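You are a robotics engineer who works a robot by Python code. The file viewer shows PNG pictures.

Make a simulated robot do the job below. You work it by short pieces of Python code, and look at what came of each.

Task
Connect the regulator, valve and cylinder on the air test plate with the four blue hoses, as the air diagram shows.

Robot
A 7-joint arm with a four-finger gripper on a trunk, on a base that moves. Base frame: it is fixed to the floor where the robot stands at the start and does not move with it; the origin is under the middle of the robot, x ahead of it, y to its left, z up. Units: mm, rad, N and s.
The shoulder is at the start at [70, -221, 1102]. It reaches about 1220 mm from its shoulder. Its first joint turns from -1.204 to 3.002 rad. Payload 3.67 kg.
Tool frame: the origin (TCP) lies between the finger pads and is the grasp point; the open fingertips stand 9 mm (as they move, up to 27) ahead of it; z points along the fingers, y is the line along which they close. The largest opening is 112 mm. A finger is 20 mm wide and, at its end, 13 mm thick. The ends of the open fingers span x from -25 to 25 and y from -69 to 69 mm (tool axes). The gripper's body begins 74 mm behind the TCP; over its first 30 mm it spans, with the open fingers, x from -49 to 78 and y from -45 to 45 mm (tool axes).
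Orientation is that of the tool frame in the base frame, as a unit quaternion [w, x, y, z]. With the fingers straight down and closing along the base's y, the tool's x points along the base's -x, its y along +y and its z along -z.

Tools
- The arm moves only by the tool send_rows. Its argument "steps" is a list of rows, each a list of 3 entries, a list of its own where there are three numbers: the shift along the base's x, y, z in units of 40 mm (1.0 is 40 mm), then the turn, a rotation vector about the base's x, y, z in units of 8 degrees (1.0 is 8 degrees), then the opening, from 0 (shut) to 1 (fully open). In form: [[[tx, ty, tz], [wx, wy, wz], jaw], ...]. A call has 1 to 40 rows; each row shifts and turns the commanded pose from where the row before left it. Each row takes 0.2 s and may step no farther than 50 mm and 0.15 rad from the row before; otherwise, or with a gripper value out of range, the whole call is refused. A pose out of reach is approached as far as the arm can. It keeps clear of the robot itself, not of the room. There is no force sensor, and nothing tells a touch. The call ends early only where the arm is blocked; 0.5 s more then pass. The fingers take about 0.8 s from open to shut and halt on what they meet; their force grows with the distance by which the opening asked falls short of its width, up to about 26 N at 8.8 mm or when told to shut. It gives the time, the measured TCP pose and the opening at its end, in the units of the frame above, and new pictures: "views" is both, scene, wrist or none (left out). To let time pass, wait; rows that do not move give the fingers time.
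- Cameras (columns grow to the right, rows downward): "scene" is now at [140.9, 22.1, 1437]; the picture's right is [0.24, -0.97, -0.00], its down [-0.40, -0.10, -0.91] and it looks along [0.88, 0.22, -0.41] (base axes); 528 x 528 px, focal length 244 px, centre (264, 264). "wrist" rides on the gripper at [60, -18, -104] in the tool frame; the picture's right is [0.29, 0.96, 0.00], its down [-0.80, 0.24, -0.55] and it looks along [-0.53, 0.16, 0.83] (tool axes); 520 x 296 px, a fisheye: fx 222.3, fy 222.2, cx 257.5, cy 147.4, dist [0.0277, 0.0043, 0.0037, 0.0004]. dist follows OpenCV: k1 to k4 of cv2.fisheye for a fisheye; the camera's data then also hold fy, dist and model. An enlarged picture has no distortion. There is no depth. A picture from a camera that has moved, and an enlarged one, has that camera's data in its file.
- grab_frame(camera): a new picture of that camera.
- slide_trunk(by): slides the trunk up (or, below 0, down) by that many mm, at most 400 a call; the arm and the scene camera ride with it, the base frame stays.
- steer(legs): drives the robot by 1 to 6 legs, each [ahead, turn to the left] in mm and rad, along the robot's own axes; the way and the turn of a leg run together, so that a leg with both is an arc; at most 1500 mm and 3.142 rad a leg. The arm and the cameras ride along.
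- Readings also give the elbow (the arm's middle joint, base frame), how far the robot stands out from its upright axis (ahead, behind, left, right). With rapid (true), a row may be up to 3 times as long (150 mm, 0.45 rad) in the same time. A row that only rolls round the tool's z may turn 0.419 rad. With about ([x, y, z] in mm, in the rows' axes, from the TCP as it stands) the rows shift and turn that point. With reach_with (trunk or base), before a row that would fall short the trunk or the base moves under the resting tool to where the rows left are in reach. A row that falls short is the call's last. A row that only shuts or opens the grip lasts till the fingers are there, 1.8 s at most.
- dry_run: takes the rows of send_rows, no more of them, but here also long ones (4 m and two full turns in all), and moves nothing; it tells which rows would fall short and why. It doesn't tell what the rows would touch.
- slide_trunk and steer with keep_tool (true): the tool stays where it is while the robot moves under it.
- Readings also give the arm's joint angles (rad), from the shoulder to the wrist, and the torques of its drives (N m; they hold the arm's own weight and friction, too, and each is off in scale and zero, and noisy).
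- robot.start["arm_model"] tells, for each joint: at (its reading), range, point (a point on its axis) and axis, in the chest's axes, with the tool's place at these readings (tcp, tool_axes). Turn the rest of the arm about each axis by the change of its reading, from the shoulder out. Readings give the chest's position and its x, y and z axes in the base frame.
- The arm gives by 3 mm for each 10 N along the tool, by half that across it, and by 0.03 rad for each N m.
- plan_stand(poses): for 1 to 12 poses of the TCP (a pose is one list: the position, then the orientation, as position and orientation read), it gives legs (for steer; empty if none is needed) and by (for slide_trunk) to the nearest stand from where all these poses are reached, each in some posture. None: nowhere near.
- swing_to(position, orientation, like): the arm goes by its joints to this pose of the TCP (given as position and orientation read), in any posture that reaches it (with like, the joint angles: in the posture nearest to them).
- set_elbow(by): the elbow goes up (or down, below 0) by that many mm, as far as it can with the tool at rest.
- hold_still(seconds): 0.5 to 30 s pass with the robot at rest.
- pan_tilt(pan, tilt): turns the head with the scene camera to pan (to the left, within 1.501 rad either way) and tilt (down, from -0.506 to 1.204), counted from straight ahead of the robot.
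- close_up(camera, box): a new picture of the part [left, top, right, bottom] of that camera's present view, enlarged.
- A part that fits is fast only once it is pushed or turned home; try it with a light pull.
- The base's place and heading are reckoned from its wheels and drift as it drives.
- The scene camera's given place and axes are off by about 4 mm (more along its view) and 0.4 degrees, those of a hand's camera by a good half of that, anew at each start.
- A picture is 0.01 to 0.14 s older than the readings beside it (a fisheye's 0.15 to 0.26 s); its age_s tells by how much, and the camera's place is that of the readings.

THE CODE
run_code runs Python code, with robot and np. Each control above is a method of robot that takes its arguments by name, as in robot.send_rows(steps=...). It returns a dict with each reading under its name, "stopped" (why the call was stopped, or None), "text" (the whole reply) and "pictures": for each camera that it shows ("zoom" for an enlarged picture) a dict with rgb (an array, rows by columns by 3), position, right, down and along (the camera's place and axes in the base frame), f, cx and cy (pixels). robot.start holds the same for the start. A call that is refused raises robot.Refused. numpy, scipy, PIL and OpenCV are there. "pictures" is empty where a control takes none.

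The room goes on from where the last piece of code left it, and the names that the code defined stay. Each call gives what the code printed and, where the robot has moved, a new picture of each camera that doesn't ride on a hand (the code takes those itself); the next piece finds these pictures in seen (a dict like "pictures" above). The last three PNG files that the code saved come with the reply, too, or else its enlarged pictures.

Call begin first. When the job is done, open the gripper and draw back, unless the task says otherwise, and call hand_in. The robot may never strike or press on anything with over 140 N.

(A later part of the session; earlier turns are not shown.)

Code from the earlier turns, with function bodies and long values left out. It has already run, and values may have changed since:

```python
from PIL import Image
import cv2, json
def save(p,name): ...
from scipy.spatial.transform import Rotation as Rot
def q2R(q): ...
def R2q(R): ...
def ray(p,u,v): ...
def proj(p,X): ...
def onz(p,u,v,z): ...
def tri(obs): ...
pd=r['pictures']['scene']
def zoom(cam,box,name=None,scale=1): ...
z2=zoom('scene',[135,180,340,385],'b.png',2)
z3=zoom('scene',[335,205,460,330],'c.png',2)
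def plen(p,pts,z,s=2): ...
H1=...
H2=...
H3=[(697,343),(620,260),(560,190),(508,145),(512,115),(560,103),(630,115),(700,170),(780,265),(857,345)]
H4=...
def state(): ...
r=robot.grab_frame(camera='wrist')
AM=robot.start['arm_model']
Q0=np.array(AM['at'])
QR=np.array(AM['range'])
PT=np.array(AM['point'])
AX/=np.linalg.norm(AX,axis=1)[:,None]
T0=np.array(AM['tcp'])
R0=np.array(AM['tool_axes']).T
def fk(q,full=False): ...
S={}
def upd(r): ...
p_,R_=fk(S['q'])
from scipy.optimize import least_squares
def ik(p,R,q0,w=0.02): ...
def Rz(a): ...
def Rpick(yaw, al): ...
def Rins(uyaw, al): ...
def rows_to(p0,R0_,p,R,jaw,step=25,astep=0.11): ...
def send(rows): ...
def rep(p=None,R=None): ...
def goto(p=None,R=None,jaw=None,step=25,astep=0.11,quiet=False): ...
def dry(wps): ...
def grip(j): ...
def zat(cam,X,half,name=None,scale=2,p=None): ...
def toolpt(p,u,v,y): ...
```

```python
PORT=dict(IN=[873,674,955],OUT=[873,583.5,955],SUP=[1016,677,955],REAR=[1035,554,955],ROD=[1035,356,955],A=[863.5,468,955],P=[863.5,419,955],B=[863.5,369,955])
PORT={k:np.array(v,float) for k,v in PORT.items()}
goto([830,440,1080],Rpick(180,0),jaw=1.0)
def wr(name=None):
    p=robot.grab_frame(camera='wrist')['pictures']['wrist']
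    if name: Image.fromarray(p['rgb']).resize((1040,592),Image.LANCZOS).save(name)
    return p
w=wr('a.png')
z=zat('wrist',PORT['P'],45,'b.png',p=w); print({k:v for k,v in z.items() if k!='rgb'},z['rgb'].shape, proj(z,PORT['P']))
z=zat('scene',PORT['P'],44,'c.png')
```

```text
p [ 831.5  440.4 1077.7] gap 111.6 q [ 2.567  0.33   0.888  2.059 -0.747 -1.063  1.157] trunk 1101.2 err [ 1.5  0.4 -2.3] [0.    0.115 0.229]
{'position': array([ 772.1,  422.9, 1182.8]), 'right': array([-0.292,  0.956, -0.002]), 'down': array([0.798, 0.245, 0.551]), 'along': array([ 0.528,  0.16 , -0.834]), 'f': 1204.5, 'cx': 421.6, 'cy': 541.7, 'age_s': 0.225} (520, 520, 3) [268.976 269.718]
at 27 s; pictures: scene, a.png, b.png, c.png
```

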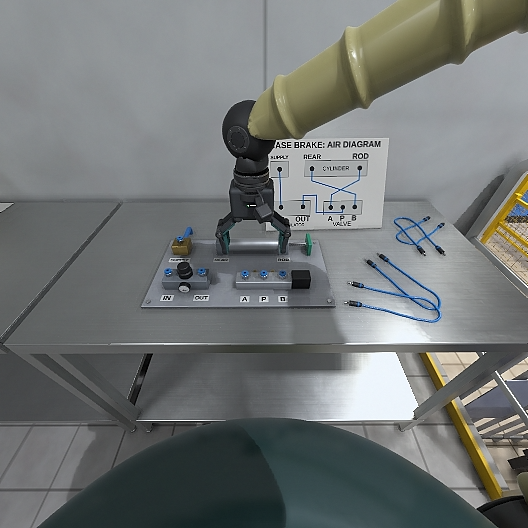

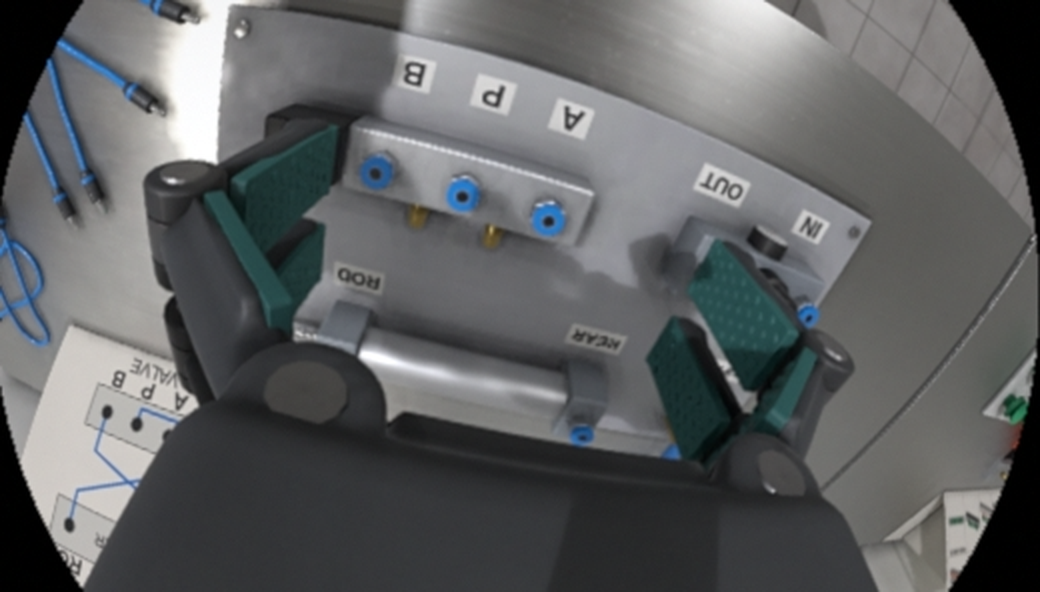

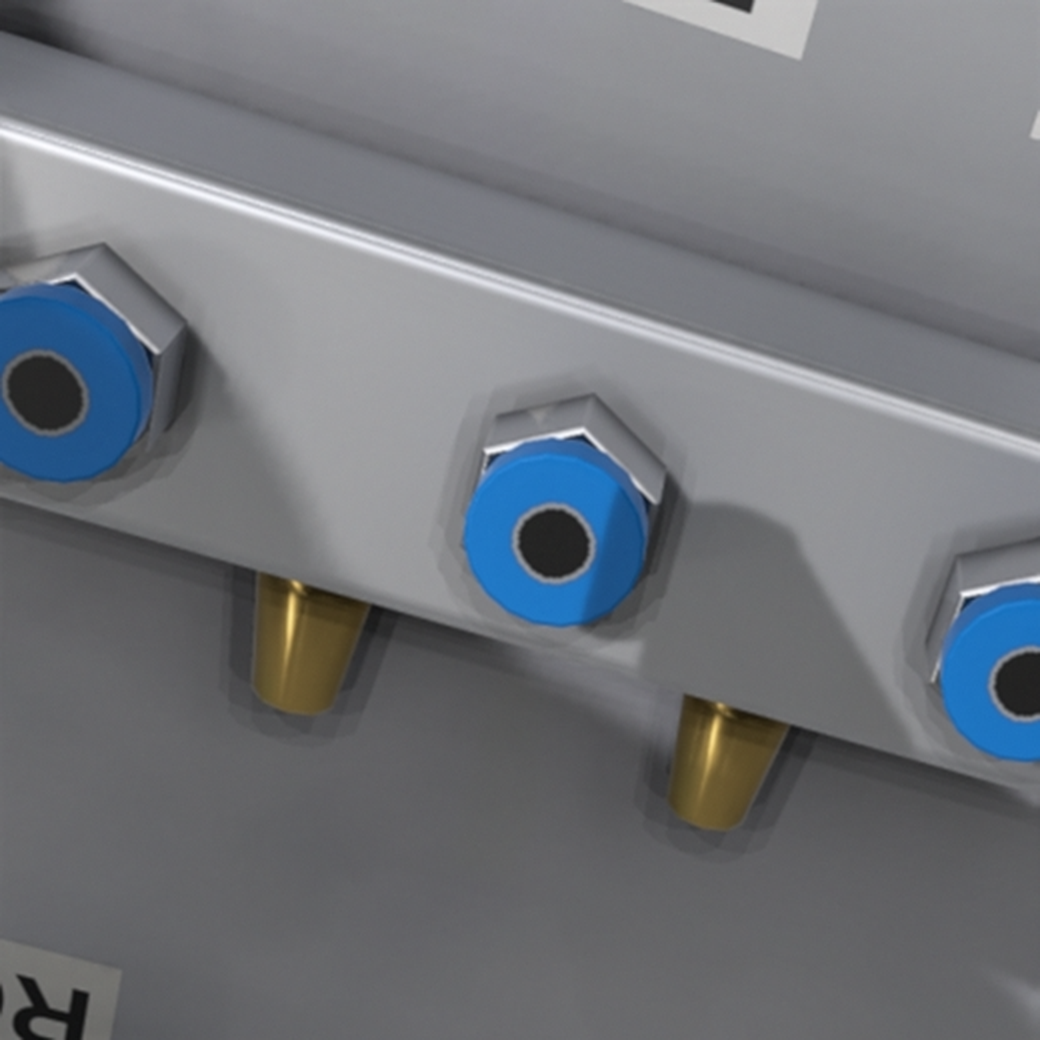

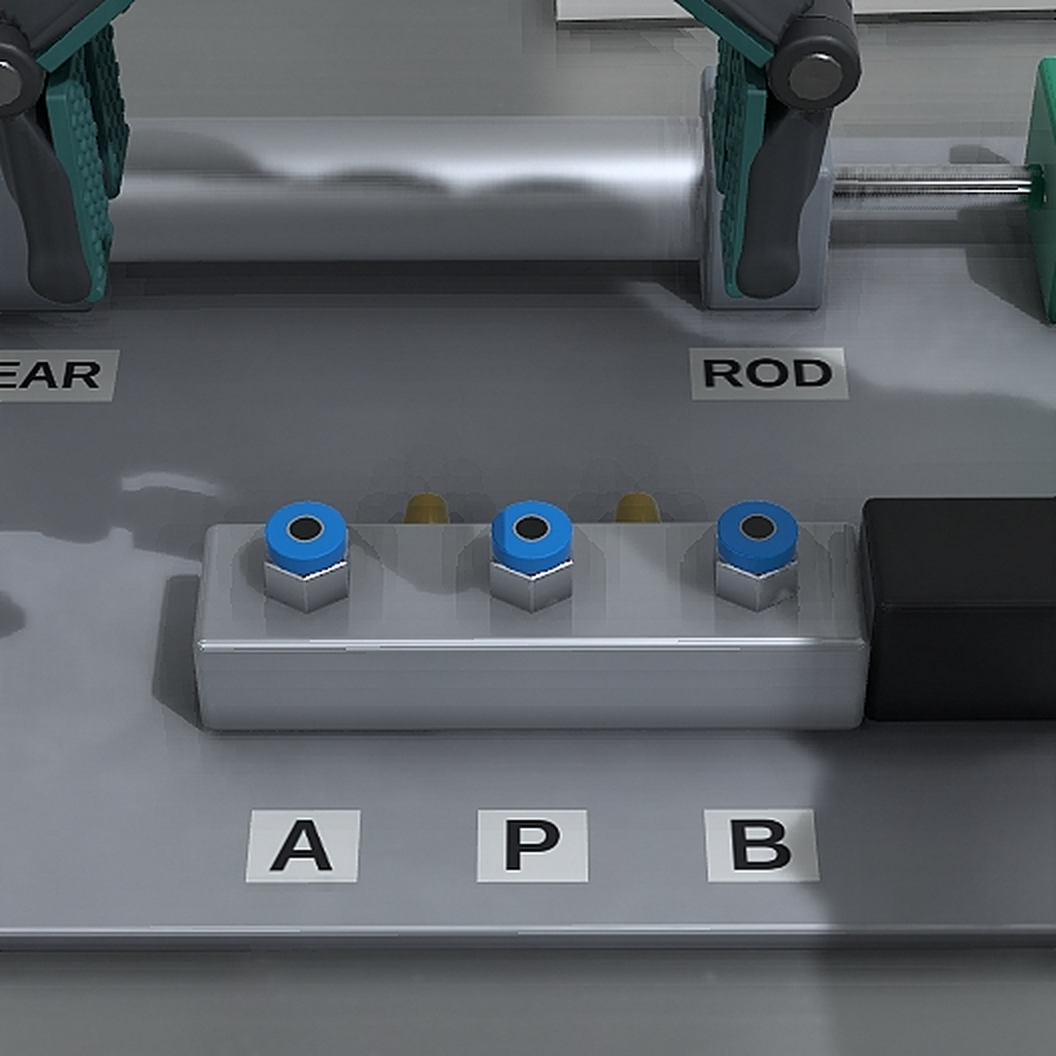

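```python
from scipy import ndimage as ndi
def bluemask(rgb):
    a=rgb.astype(float); return (a[...,2]-a[...,0]>35)&(a[...,2]>1.7*a[...,0])
def findhole(z,X,tol=12):
    m=bluemask(z['rgb']); m=ndi.binary_opening(m,iterations=1)
    holes=ndi.binary_fill_holes(m)&~m
    lab,n=ndi.label(holes); uv=proj(z,X); d=np.linalg.norm(X-z['position']); sc=z['f']/d
    best=None
    for i in range(1,n+1):
        ys,xs=np.nonzero(lab==i); 
        if len(xs)<20: continue
        c=np.array([xs.mean(),ys.mean()]); e=np.linalg.norm(c-uv)/sc
        if e>tol: continue
        # back-project the blob on the plane of the port
        pts=np.array([onz(z,x,y,X[2])[:2] for x,y in zip(xs[::3],ys[::3])]); ev=np.sqrt(np.linalg.eigvalsh(np.cov(pts.T)))*4
        if ev[0]>6.3 and ev[1]<9.8 and ev[1]/ev[0]<1.2: best=(c+0.5,ev)
    return best
OBS=[]
def survey(names=None,cam='wrist'):
    w=robot.grab_frame(camera=cam)['pictures'][cam]; H,W=w['rgb'].shape[:2]; got=[]
    for n,X in PORT.items():
        if names and n not in names: continue
        u,v=proj(w,X)
        if not(25<u<W-25 and 12<v<H-12): continue
        if cam=='wrist' and np.hypot(u-257,v-147)>190: continue
        try: z=zat(cam,X,44,p=w)
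        except robot.Refused as e: print(e); continue
        h=findhole(z,X)
        if h is not None:
            OBS.append(dict(n=n,cam=cam,z={k:v for k,v in z.items() if k!='rgb'},uv=h[0],p=S['p'].copy(),R=S['R'].copy(),view=S.get('view',0))); got.append((n,onz(z,*h[0],X[2])[:2].round(1).tolist(),h[1].round(1).tolist()))
    S['view']=S.get('view',0)+1
    print(got)
survey()
for p,R in [([880,420,1030],Rpick(180,0)),([850,420,1010],Rins(180,60)),([850,630,1040],Rins(180,60)),([900,620,1060],Rpick(180,0)),([1010,620,1040],Rins(180,60)),([1010,400,1040],Rins(180,60))]:
    goto(p,R); survey()
```

```text
[('IN', [872.7, 680.7], [8.1, 8.6]), ('REAR', [1035.3, 561.3], [8.9, 9.1]), ('A', [863.9, 470.6], [8.1, 8.4]), ('P', [863.5, 420.6], [8.2, 8.3]), ('B', [863.0, 370.8], [8.2, 8.4])]
p [ 878.9  418.8 1033.1] gap 111.6 q [ 2.491  0.332  0.819  2.011 -0.812 -1.023  1.108] trunk 1100.4 err [-1.1 -1.2  3.1] [0.    0.115 0.229]
[('OUT', [871.0, 590.3], [8.4, 8.6]), ('A', [864.0, 470.4], [8.2, 8.3]), ('P', [863.7, 420.4], [8.1, 8.4]), ('B', [863.4, 370.4], [8.2, 8.4])]
p [ 849.8  421.  1006.6] gap 111.6 q [ 2.791  0.049  0.611  2.332 -1.487 -0.485  1.873] trunk 1100.7 err [-0.2  1.  -3.4] [ 0.37  -0.128 -0.494]
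[('OUT', [878.4, 591.4], [8.5, 9.1]), ('A', [866.1, 467.3], [8.2, 8.5]), ('P', [865.5, 417.5], [8.2, 8.5]), ('B', [864.8, 368.0], [8.1, 8.4])]
p [ 852.3  631.8 1041. ] gap 111.6 q [ 2.693 -0.154  0.909  2.002 -1.15  -0.714  1.745] trunk 1101.2 err [2.3 1.8 1. ] [-0.03   0.093  0.111]
[('IN', [874.0, 676.2], [8.5, 8.6]), ('OUT', [873.1, 584.0], [8.4, 8.6]), ('SUP', [1023.6, 681.0], [8.4, 8.7])]
p [ 897.5  616.8 1060.1] gap 111.6 q [ 2.361  0.045  1.031  1.695 -0.752 -1.141  1.23 ] trunk 1100.9 err [-2.5 -3.2  0.1] [-0.115  0.115  0.115]
[('IN', [868.0, 677.6], [8.4, 8.5]), ('OUT', [867.7, 585.3], [8.3, 8.6]), ('SUP', [1016.2, 682.1], [8.4, 8.6]), ('REAR', [1027.8, 546.8], [9.0, 9.2]), ('A', [861.7, 470.7], [8.3, 8.4])]
p [1012.5  620.1 1039.6] gap 111.6 q [ 2.477 -0.108  0.808  1.71  -1.162 -0.773  1.491] trunk 1100.9 err [ 2.5  0.1 -0.4] [ 0.03   0.344 -0.111]
[('SUP', [1022.5, 682.0], [8.4, 8.7])]
p [1006.9  401.1 1040. ] gap 111.6 q [ 2.594  0.192  0.6    2.005 -1.33  -0.628  1.438] trunk 1101.0 err [-3.1  1.1  0. ] [ 0.111 -0.128  0.03 ]
[('ROD', [1029.2, 353.0], [9.3, 9.4])]
at 37 s; pictures: scene, 079_zoom.png, 082_zoom.png, 083_zoom.png
```

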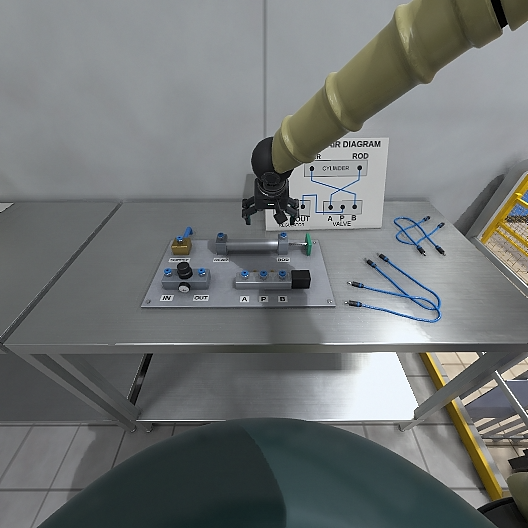

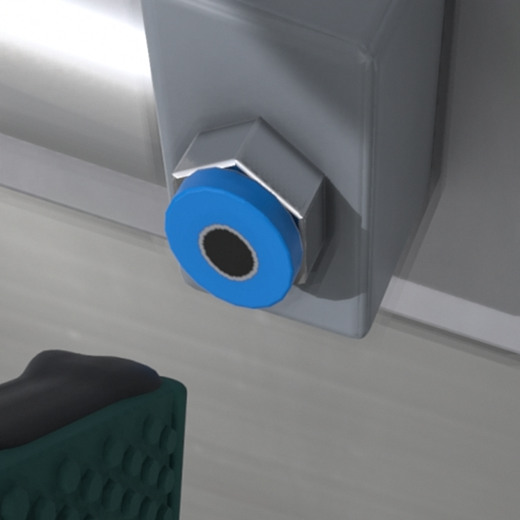

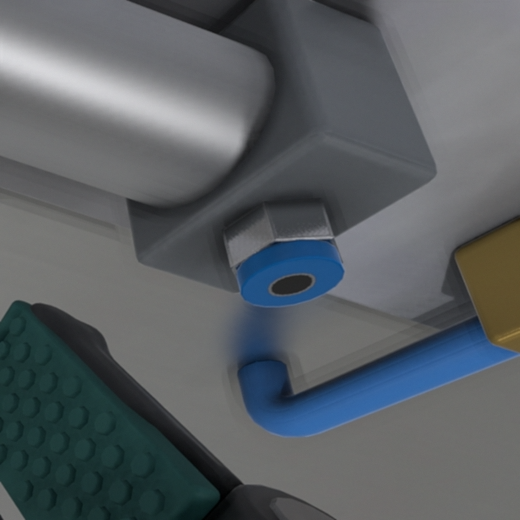

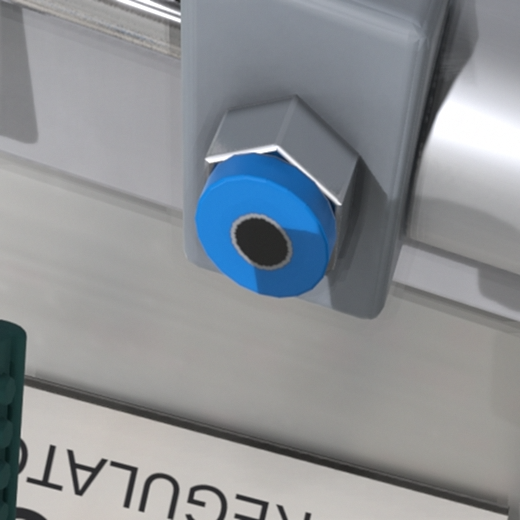

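```python
S['pc']=S['p']+[1.4,-.1,.5]; S['Rc']=Rins(180,60)
def goto(p=None,R=None,jaw=None,step=25,astep=0.11,quiet=False,settle=True):
    p=S['pc'] if p is None else np.array(p,float); R=S['Rc'] if R is None else R
    if jaw is not None: S['jaw']=jaw
    rows=rows_to(S['pc'],S['Rc'],p,R,S['jaw'],step,astep)
    if settle: rows+=[[[0,0,0],[0,0,0],float(S['jaw'])]]*2
    ok=send(rows)
    if ok: S['pc']=p.copy(); S['Rc']=R.copy()
    else: S['pc']=S['p'].copy(); S['Rc']=S['R'].copy(); print(S['r']['text'])
    if not quiet: rep(p,R)
    return ok
def dry(wps):
    p0,R_=S['pc'],S['Rc']; rows=[]
    for p,R in wps:
        rows+=rows_to(p0,R_,p,R,S['jaw'],150,0.4); p0,R_=np.array(p,float),R
    print(robot.dry_run(steps=rows)['text'])
PORT['REAR']=np.array([1025,552,966.]); PORT['ROD']=np.array([1025,357,966.])
for n in ('IN','OUT'): PORT[n][2]=958
OBS=[]
for p,R in [([1010,400,1040],Rins(180,60)),([1020,480,1060],Rpick(180,0)),([1020,600,1040],Rins(180,60)),([1000,640,1050],Rpick(150,0)),([870,630,1040],Rins(180,60)),([900,540,1100],Rpick(140,10)),([850,420,1020],Rins(180,60)),([900,420,1050],Rpick(110,20)),([1000,380,1050],Rpick(110,20)),([920,300,1080],Rpick(90,40))]:
    goto(p,R); survey()
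survey(cam='scene')
```

```text
p [1010.9  401.9 1039.2] gap 111.6 q [ 2.588  0.194  0.606  2.004 -1.351 -0.632  1.454] trunk 1100.7 err [ 0.9  1.9 -0.8] [ 0.14  -0.49  -0.081]
[('REAR', [1023.0, 559.4], [8.8, 8.9]), ('ROD', [1021.1, 357.1], [8.6, 8.8])]
p [1019.1  480.  1060.8] gap 111.6 q [ 2.332  0.195  0.871  1.595 -0.77  -1.176  0.955] trunk 1101.0 err [-0.9  0.   0.8] [ 0.115 -0.344  0.229]
[('SUP', [1019.1, 682.0], [8.2, 8.6]), ('REAR', [1018.7, 551.4], [8.4, 8.6])]
p [1019.4  599.2 1040.2] gap 111.6 q [ 2.517 -0.115  0.744  1.735 -1.121 -0.705  1.454] trunk 1101.3 err [-0.6 -0.8  0.2] [-0.03  -0.269  0.111]
[('SUP', [1019.1, 684.0], [8.5, 8.7]), ('REAR', [1020.3, 550.2], [8.6, 8.8])]
p [ 999.2  641.3 1048.8] gap 111.6 q [ 2.321 -0.093  0.88   1.414 -0.616 -1.161  1.536] trunk 1102.0 err [-0.8  1.3 -1.2] [-0.421 -0.243 -0.128]
[('SUP', [1014.0, 681.3], [8.4, 8.6])]
p [ 868.6  630.  1038.8] gap 111.6 q [ 2.681 -0.157  0.885  1.977 -1.154 -0.7    1.726] trunk 1101.6 err [-1.4  0.  -1.2] [ 0.081 -0.269  0.14 ]
[('IN', [869.1, 675.2], [8.2, 8.5]), ('OUT', [868.3, 584.9], [8.3, 8.4]), ('SUP', [1020.5, 681.0], [8.3, 8.7]), ('REAR', [1023.6, 547.6], [8.4, 8.9])]
p [ 897.6  539.4 1098.6] gap 111.6 q [ 2.449  0.185  0.927  1.754 -0.527 -1.126  1.705] trunk 1102.5 err [-2.4 -0.6 -1.4] [-0.26  -0.378 -0.255]
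[('IN', [870.5, 675.6], [8.1, 8.4]), ('OUT', [870.2, 585.2], [8.2, 8.4]), ('REAR', [1019.3, 550.2], [8.5, 8.6]), ('A', [864.6, 470.1], [8.2, 8.3])]
p [ 847.7  419.5 1020.6] gap 111.6 q [ 2.756  0.14   0.677  2.334 -1.494 -0.604  1.845] trunk 1102.0 err [-2.3 -0.5  0.6] [-0.162 -0.631 -0.281]
[('OUT', [872.6, 586.9], [8.3, 8.6]), ('REAR', [1033.8, 559.2], [8.7, 9.0]), ('ROD', [1030.3, 354.5], [8.9, 9.1]), ('A', [864.3, 468.5], [8.2, 8.4]), ('P', [863.9, 418.8], [8.2, 8.4]), ('B', [863.5, 369.1], [8.2, 8.3])]
p [ 898.7  419.  1050.6] gap 111.6 q [ 2.478  0.433  0.759  1.96  -0.504 -0.897  2.018] trunk 1102.4 err [-1.3 -1.   0.6] [-0.386 -0.07   0.18 ]
[('REAR', [1019.2, 557.4], [8.4, 8.7]), ('A', [862.9, 473.1], [8.2, 8.4]), ('P', [862.5, 422.9], [8.2, 8.4]), ('B', [862.2, 372.8], [8.2, 8.5])]
p [ 997.1  378.  1049.6] gap 111.6 q [ 2.374  0.447  0.752  1.735 -0.517 -1.028  1.885] trunk 1102.1 err [-2.9 -2.  -0.4] [-0.289 -0.162  0.321]
[('ROD', [1015.4, 359.7], [8.5, 8.7]), ('B', [863.7, 372.9], [8.3, 8.4])]
p [ 918.   298.9 1079.1] gap 111.6 q [ 2.522  0.803  0.665  2.025 -0.41  -0.794  2.053] trunk 1102.5 err [-2.  -1.1 -0.9] [-0.594  0.228  0.083]
[('ROD', [1017.9, 363.3], [8.4, 8.6]), ('A', [865.1, 472.3], [8.1, 8.3]), ('P', [864.9, 422.4], [8.1, 8.4]), ('B', [864.6, 372.6], [8.2, 8.3])]
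[('IN', [869.6, 672.4], [8.1, 8.3]), ('OUT', [870.0, 582.8], [8.0, 8.3]), ('SUP', [1017.2, 678.9], [7.8, 8.7]), ('REAR', [1020.6, 550.4], [8.0, 8.9]), ('ROD', [1021.2, 357.1], [8.0, 8.3]), ('A', [863.3, 467.9], [8.0, 8.3]), ('P', [863.6, 418.2], [8.0, 8.3]), ('B', [863.7, 368.6], [8.0, 8.3])]
at 58 s; pictures: scene, 150_zoom.png, 151_zoom.png, 152_zoom.png
```

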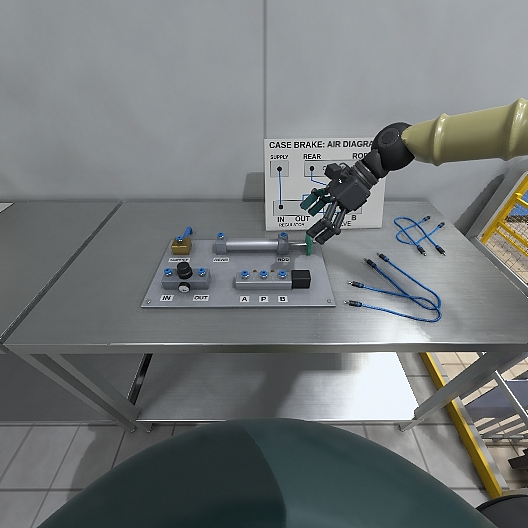

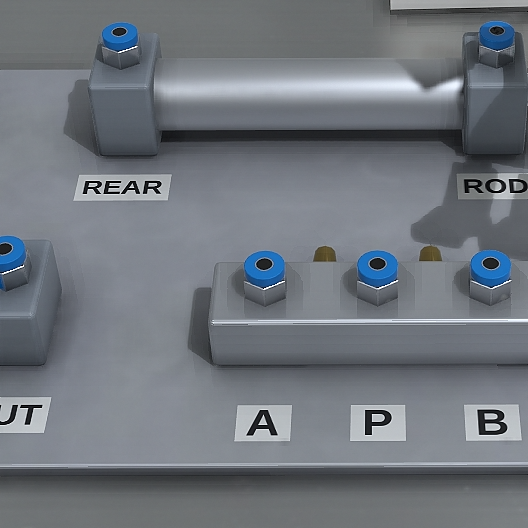

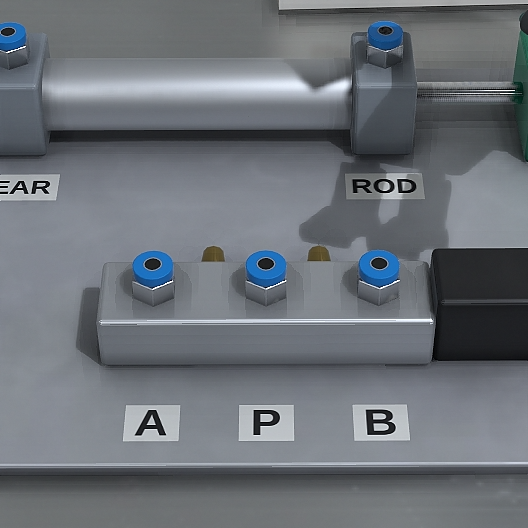

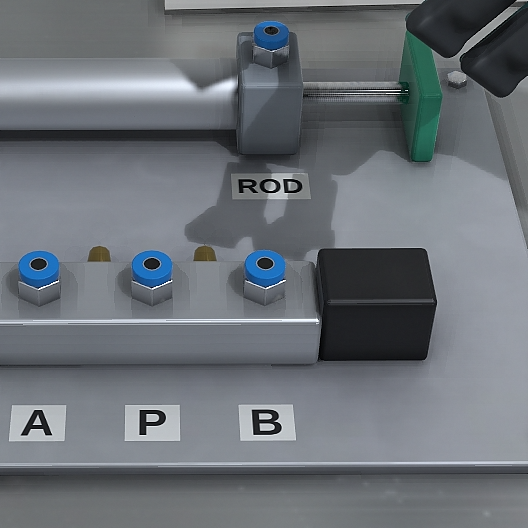

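```python
names=list(PORT); views=sorted({o['view'] for o in OBS if o['cam']=='wrist'})
def corr(z,off):
    C=np.c_[z['right'],z['down'],z['along']]; U,_,Vt=np.linalg.svd(C); C=U@Vt
    C2=C@Rot.from_rotvec(off[3:]).as_matrix(); z2=dict(z); z2['position']=z['position']+C@off[:3]; z2['right'],z2['down'],z2['along']=C2.T; return z2
def res(x):
    P=x[:24].reshape(8,3); ow=x[24:30]; os_=x[30:36]; ov=x[36:].reshape(-1,6); out=[]
    for o in OBS:
        z=corr(o['z'],ow+ov[views.index(o['view'])]) if o['cam']=='wrist' else corr(o['z'],os_)
        oo,d=ray(z,*o['uv']); X=P[names.index(o['n'])]; v=X-oo
        out+=list(np.cross(v/np.linalg.norm(v),d)/0.0006)
    out+=list(ow[:3]/2.5)+list(ow[3:]/0.0045)+list(os_[:3]/4)+list(os_[3:]/0.007)+list((ov[:,:3]/0.7).ravel())+list((ov[:,3:]/0.002).ravel())
    return np.array(out)
x0=np.r_[np.array([PORT[n] for n in names]).ravel(),np.zeros(12+6*len(views))]
sol=least_squares(res,x0,x_scale=np.r_[np.ones(24),np.tile([1,1,1,.003,.003,.003],2+len(views))])
x=sol.x; print(np.sqrt(np.mean(sol.fun[:3*len(OBS)]**2)))
cov=np.linalg.inv(sol.jac.T@sol.jac); sd=np.sqrt(np.diag(cov))
for i,n in enumerate(names): print(n,x[3*i:3*i+3],sd[3*i:3*i+3])
print('wrist',x[24:27],np.degrees(x[27:30]),sd[24:27]); print('scene',x[30:33],np.degrees(x[33:36]),sd[30:33])
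ov=x[36:].reshape(-1,6); print(np.c_[ov[:,:3],np.degrees(ov[:,3:])])
```

```text
0.17316162484303538
IN [871.13  677.833 958.104] [0.725 0.945 1.244]
OUT [871.465 587.415 958.154] [0.648 0.842 1.154]
SUP [1016.452  683.067  958.436] [0.763 0.948 1.187]
REAR [1017.066  553.635  971.598] [0.664 0.842 1.11 ]
ROD [1017.367  361.136  971.921] [0.798 0.838 1.209]
A [866.733 471.924 953.388] [0.663 0.816 1.137]
P [866.85  421.802 953.501] [0.694 0.812 1.142]
B [867.013 371.685 953.546] [0.732 0.812 1.152]
wrist [2.321 1.763 1.695] [ 0.081  0.229 -0.466] [0.858 0.763 1.122]
scene [-2.216  1.782 -3.151] [ 0.286 -0.118 -0.035] [2.008 2.081 1.911]
[[ 0.114 -0.387 -0.303  0.036  0.019 -0.003]
 [ 1.255  0.202 -0.369  0.004  0.159 -0.051]
 [-0.342 -0.73  -0.199  0.056 -0.048  0.013]
 [ 0.211  1.089  0.253 -0.109  0.014  0.026]
 [-0.472  0.484  0.705 -0.013  0.002 -0.01 ]
 [ 0.048 -0.725 -0.997  0.088 -0.003  0.094]
 [-0.051 -0.317  0.606  0.012 -0.012 -0.036]
 [ 0.101  0.643  0.87  -0.099 -0.021 -0.104]
 [-0.288 -0.112  0.209  0.004 -0.015 -0.022]
 [-0.394 -0.01  -0.641  0.036 -0.05   0.   ]]
at 58 s; pictures: none, as the robot has not moved
```

```python
for i,n in enumerate(names): PORT[n]=x[3*i:3*i+3].copy()
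OFF=dict(wrist=x[24:30].copy(),scene=x[30:36].copy())
def zoom(cam,box,name=None,scale=1):
    p=corr(robot.close_up(camera=cam,box=[float(b) for b in box])['pictures']['zoom'],OFF[cam]); p['tp']=S['p'].copy(); p['tR']=S['R'].copy()
    if name:
        im=Image.fromarray(p['rgb'])
        if scale!=1: im=im.resize((int(im.width*scale),int(im.height*scale)),Image.LANCZOS)
        im.save(name)
    return p
def frame(cam,name=None):
    p=corr(robot.grab_frame(camera=cam)['pictures'][cam],OFF[cam]); p['tp']=S['p'].copy(); p['tR']=S['R'].copy()
    if name:
        im=Image.fromarray(p['rgb']); im.resize((im.width*2,im.height*2),Image.LANCZOS).save(name)
    return p
def zat(cam,X,half,name=None,scale=2,p=None):
    if p is None: p=frame(cam)
    u,v=proj(p,X); H,W=p['rgb'].shape[:2]
    u=np.clip(u,half,W-half); v=np.clip(v,half,H-half)
    return zoom(cam,[u-half,v-half,u+half,v+half],name,scale)
goto([800,150,1000],Rpick(82,45),jaw=0.5)
w=frame('wrist','a.png')
za=zat('wrist',[803,188,905],44,'b.png')
zb=zat('scene',[830,175,905],44,'c.png')
```

```text
p [ 799.2  150.8 1000. ] gap 55.6 q [ 2.848  1.384  0.333  2.295 -0.836 -0.904  2.253] trunk 1103.4 err [-0.8  0.8  0. ] [-0.346 -0.061  0.152]
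at 61 s; pictures: scene, a.png, b.png, c.png
```

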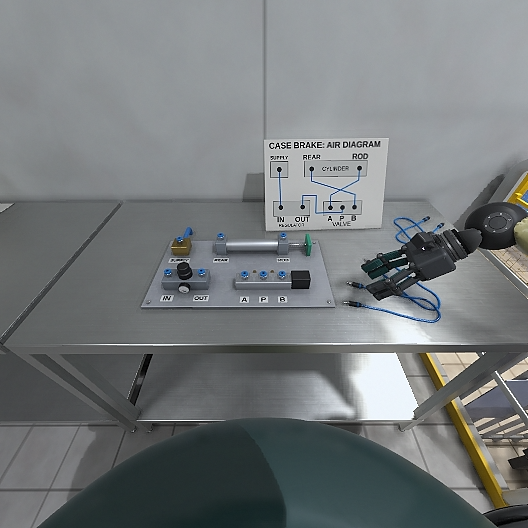

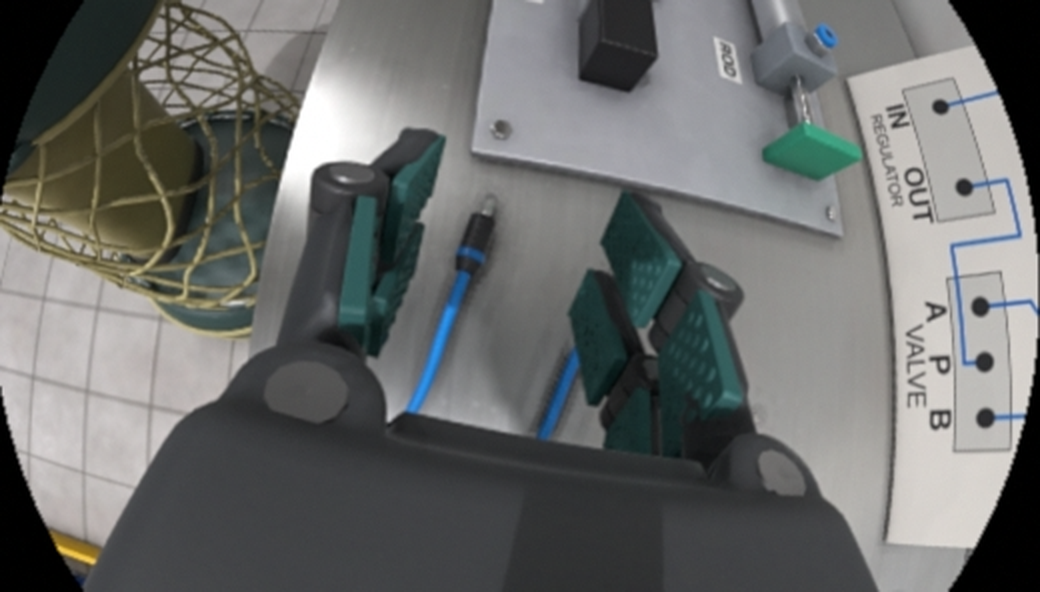

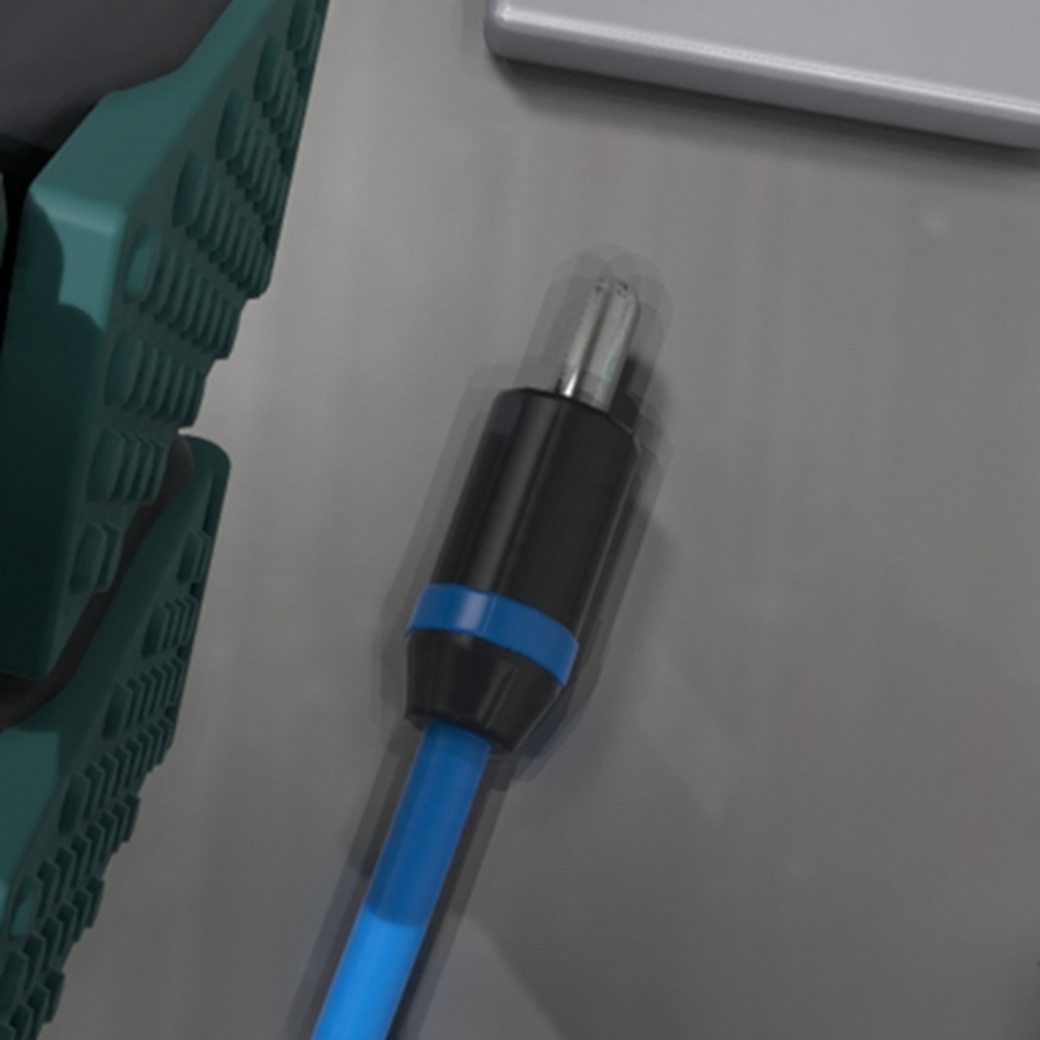

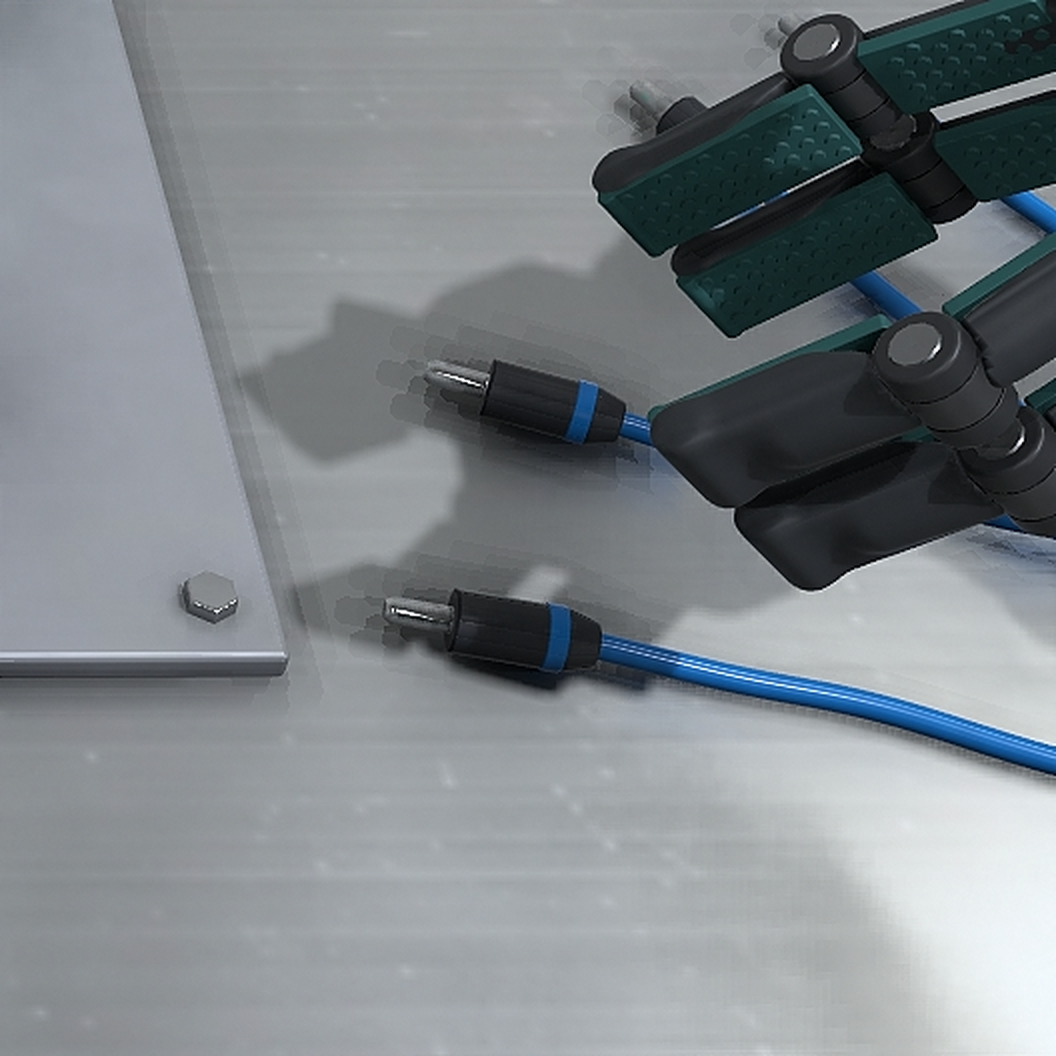

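```python
def h(p,u,v): return (p,u/2,v/2)
tip=tri([h(za,618,281),h(zb,384,609)]); ex=tri([h(za,456,735),h(zb,600,645)]); band=tri([h(za,496,640),h(zb,558,637)]); sh=tri([h(za,568,418),h(zb,454,620)])
print(tip,sh,band,ex,sep='\n')
print(np.linalg.norm(tip[0]-sh[0]),np.linalg.norm(sh[0]-band[0]),np.linalg.norm(band[0]-ex[0]))
print('dia',np.linalg.norm(onz(za,497/2,396/2,sh[0][2])-onz(za,638/2,438/2,sh[0][2])),np.linalg.norm(onz(za,408/2,634/2,sh[0][2])-onz(za,566/2,684/2,sh[0][2])))
print('stem',np.linalg.norm(onz(za,562/2,375/2,sh[0][2])-onz(za,617/2,391/2,sh[0][2])))
print('plate corner',tri([h(za,487,38),h(zb,287,672)]))
print(S['r']['text'])
```

```text
(array([807.807, 212.928, 904.852]), [0.6, 0.6])
(array([804.306, 198.88 , 905.627]), [0.75, 0.75])
(array([799.874, 177.676, 905.475]), [0.86, 0.86])
(array([797.516, 169.036, 905.354]), [0.55, 0.55])
14.498645845427474 21.662846688972976 8.956381294410694
dia 13.06221491989435 14.353303650025158
stem 5.113042406990563
plate corner (array([793.927, 236.288, 900.839]), [0.65, 0.65])
t: 60.7
position: [799.2, 150.8, 1000.0]
orientation: [-0.249, 0.697, 0.608, 0.287]
finger_gap: 55.6
joint angles: [2.848, 1.384, 0.333, 2.295, -0.836, -0.904, 2.253]
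joint torques: [13.23, -35.22, 20.04, -0.87, 1.21, 0.51, 0.15]
elbow: [410.5, -311.9, 1196.4]
joints allow a turn about the tool's z of: [0.873, -5.236]
trunk travel left (down, up): [-550.0, 290.0]
robot x, y, heading: [278.4, 417.4, -0.003]
stands out: [572.0, 280.0, 300.0, 822.0]
chest position: [275.8, 417.1, 1103.4]
chest axes: [[1.0, 0.0006, -0.0002], [-0.0006, 1.0, 0.0004], [0.0002, -0.0004, 1.0]]
head pan, tilt: [-0.002, 0.749]
at 61 s; pictures: none, as the robot has not moved
```

```python
upd(robot.set_elbow(by=220)); rep(); print(S['r']['elbow'])
AL=62; ZT=26.7; ZAX=905.4
def grasp_local(al=AL,s=10.0,hh=6.3):
    a=np.radians(al); d=np.array([np.cos(a),0,np.sin(a)]); up=np.array([np.sin(a),0,-np.cos(a)])
    return np.array([-25,0,ZT])+s*d+hh*up,d
def pickpose(Sh,yaw,al=AL,s=10.0,hh=6.3):
    R=Rpick(yaw,al); g,_=grasp_local(al,s,hh); return np.array(Sh)-R@g,R
d=tip[0]-ex[0]; yaw=np.degrees(np.arctan2(d[1],d[0])); print(yaw)
Sh=sh[0].copy(); Sh[2]=ZAX
pg,Rg=pickpose(Sh,yaw); print(pg)
dry([(pg+[0,0,60],Rg),(pg,Rg)])
goto(pg+[0,0,60],Rg,jaw=0.3); goto(pg+[0,0,20],Rg,step=10); print(S['r']['elbow'])
w=frame('wrist','a.png')
za=zat('wrist',Sh,44,'b.png')
zb=zat('scene',Sh+[0,-20,0],44,'c.png')
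```

```text
p [ 798.9  149.3 1000.4] gap 55.6 q [ 2.953  1.293  0.18   2.293 -0.738 -0.834  2.159] trunk 1102.7
[410.1, -302.4, 1243.1]
76.80454710407267
[799.321 177.618 933.709]
every row is in reach
p [798.6 176.8 995.6] gap 33.6 q [ 2.827  1.559  0.3    2.346 -0.785 -0.714  2.201] trunk 1104.0 err [-0.721 -0.818  1.891] [-0.526 -0.168 -0.302]
p [798.9 178.3 953.4] gap 33.6 q [ 2.728  1.539  0.3    2.34  -0.771 -0.653  2.11 ] trunk 1099.1 err [-0.421  0.682 -0.309] [-0.526 -0.168 -0.302]
[390.6, -322.9, 1108.7]
at 65 s; pictures: scene, a.png, b.png, c.png
```

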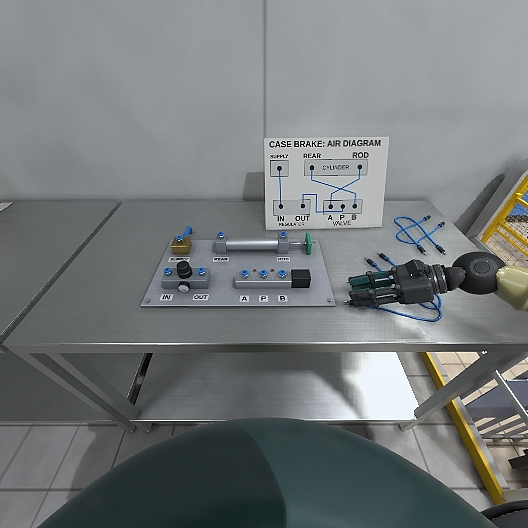

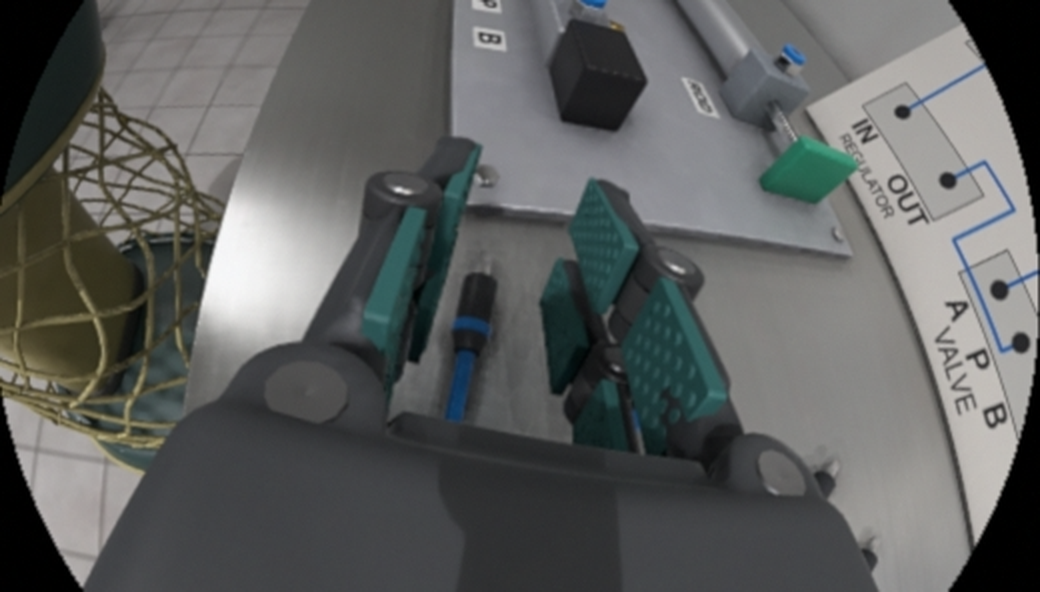

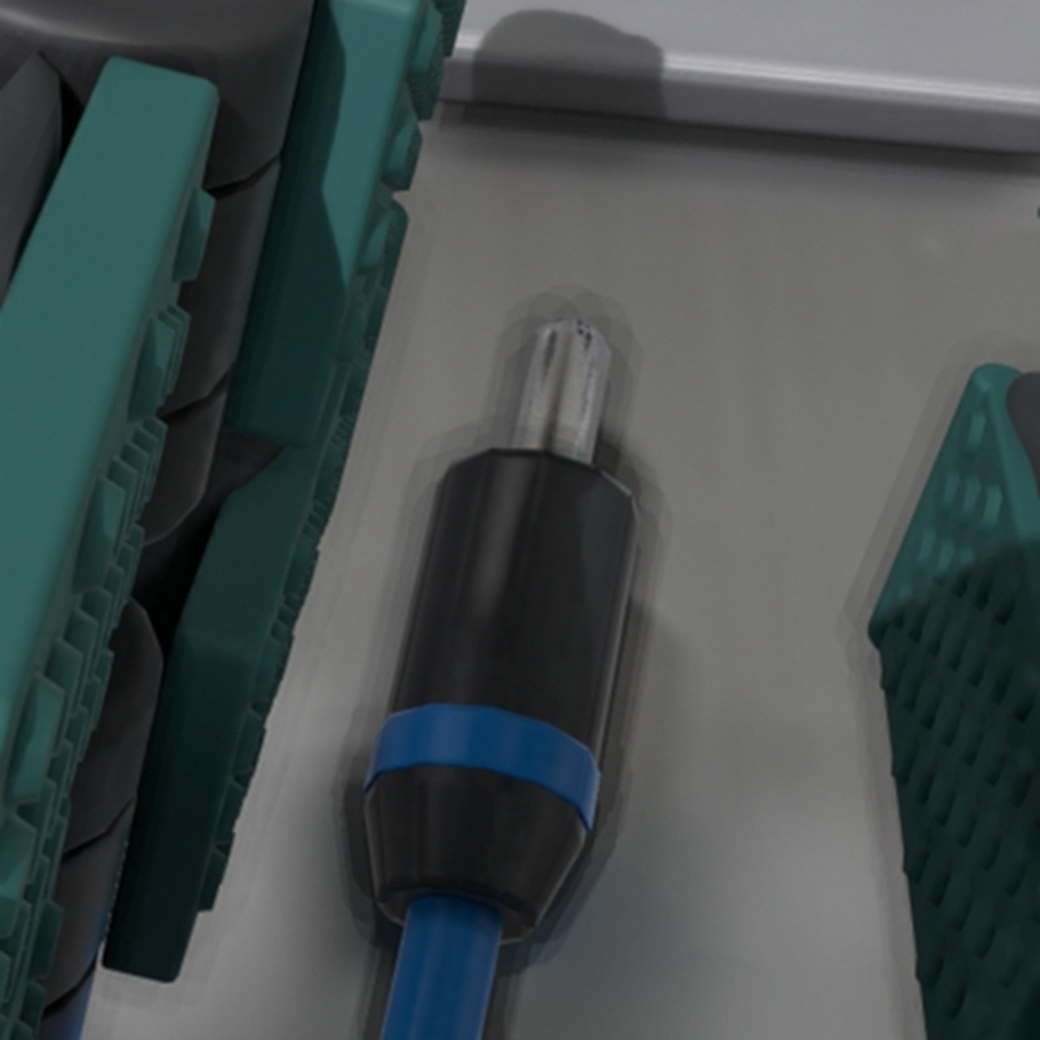

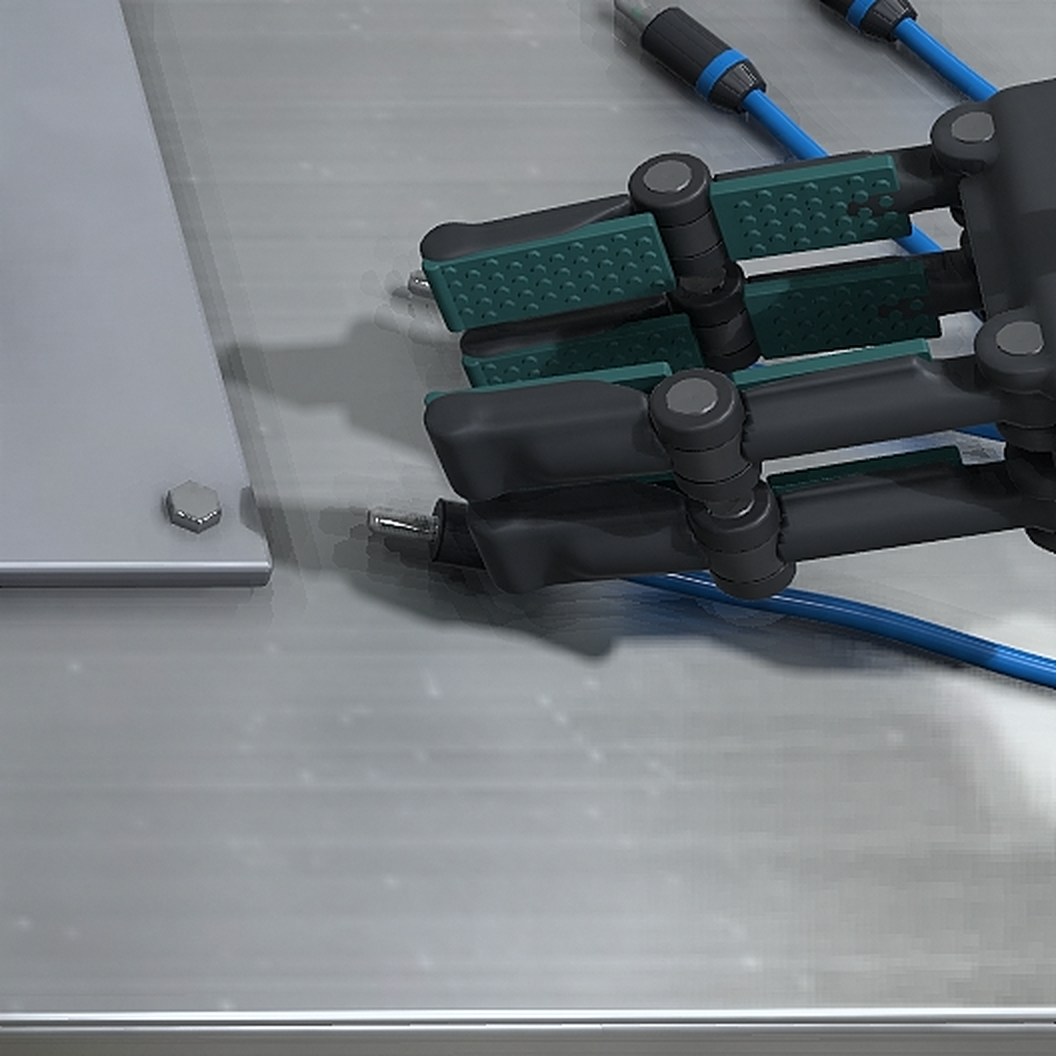

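```python
def toolpt(p,u,v,y):
    o,d=ray(p,u,v); o=p['tR'].T@(o-p['tp']); d=p['tR'].T@d; return o+d*(y-o[1])/d[1]
print(toolpt(za,870/2,635/2,16.8),toolpt(za,978/2,368/2,16.8))
print('scene', toolpt(zb,423/2,263/2,S['gap']/2*np.sign(1)),toolpt(zb,450/2,330/2,S['gap']/2),toolpt(zb,423/2,263/2,-S['gap']/2))
for n,uv in dict(tip=(575,325),sh=(538,497),ex=(456,915)).items(): print(n,onz(za,uv[0]/2,uv[1]/2,ZAX))
print(tri([h(za,575,327),h(zb,368,520)]))
print('railing handle',[ (o+d*(-530-o[1])/d[1]) for o,d in [ray(pd,503,157)]])
```

```text
[-13.749  16.8    10.064] [ 3.388 16.8   10.482]
scene [30.442 16.8   26.285] [ 9.914 16.8   26.491] [ 62.971 -16.8    17.526]
tip [808.29  214.895 905.4  ]
sh [804.894 200.892 905.4  ]
ex [798.142 171.005 905.4  ]
(array([807.061, 213.392, 906.294]), [1.1, 1.1])
railing handle [array([ 521.417, -530.   ,  958.961])]
at 65 s; pictures: none, as the robot has not moved
```

```python
def overlay(p,lines,name,scale=2,tool=True):
    im=cv2.resize(p['rgb'],None,fx=scale,fy=scale,interpolation=cv2.INTER_CUBIC).copy()
    for L,c in lines:
        P=[proj(p,p['tR']@np.array(X,float)+p['tp'] if tool else X)*scale for X in L]
        cv2.polylines(im,[np.array(np.array(P)*16,np.int32)],False,c,1,cv2.LINE_AA,4)
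    Image.fromarray(im).save(name)
def pads(g):
    return [([(a,s*g/2,-15),(a,s*g/2,ZT),(b,s*g/2,ZT),(b,s*g/2,-15)],(255,0,0) if s>0 else (255,255,0)) for s in (1,-1) for a,b in ((-25,-5),(5,25))]
zw=zoom('wrist',[190,55,350,215])
overlay(zw,pads(S['gap']),'a.png'); overlay(zb,pads(S['gap']),'b.png')
print(zw['tR'].T@(zw['position']-zw['tp']))
```

```text
[  59.446  -13.51  -103.989]
at 65 s; pictures: a.png, b.png
```

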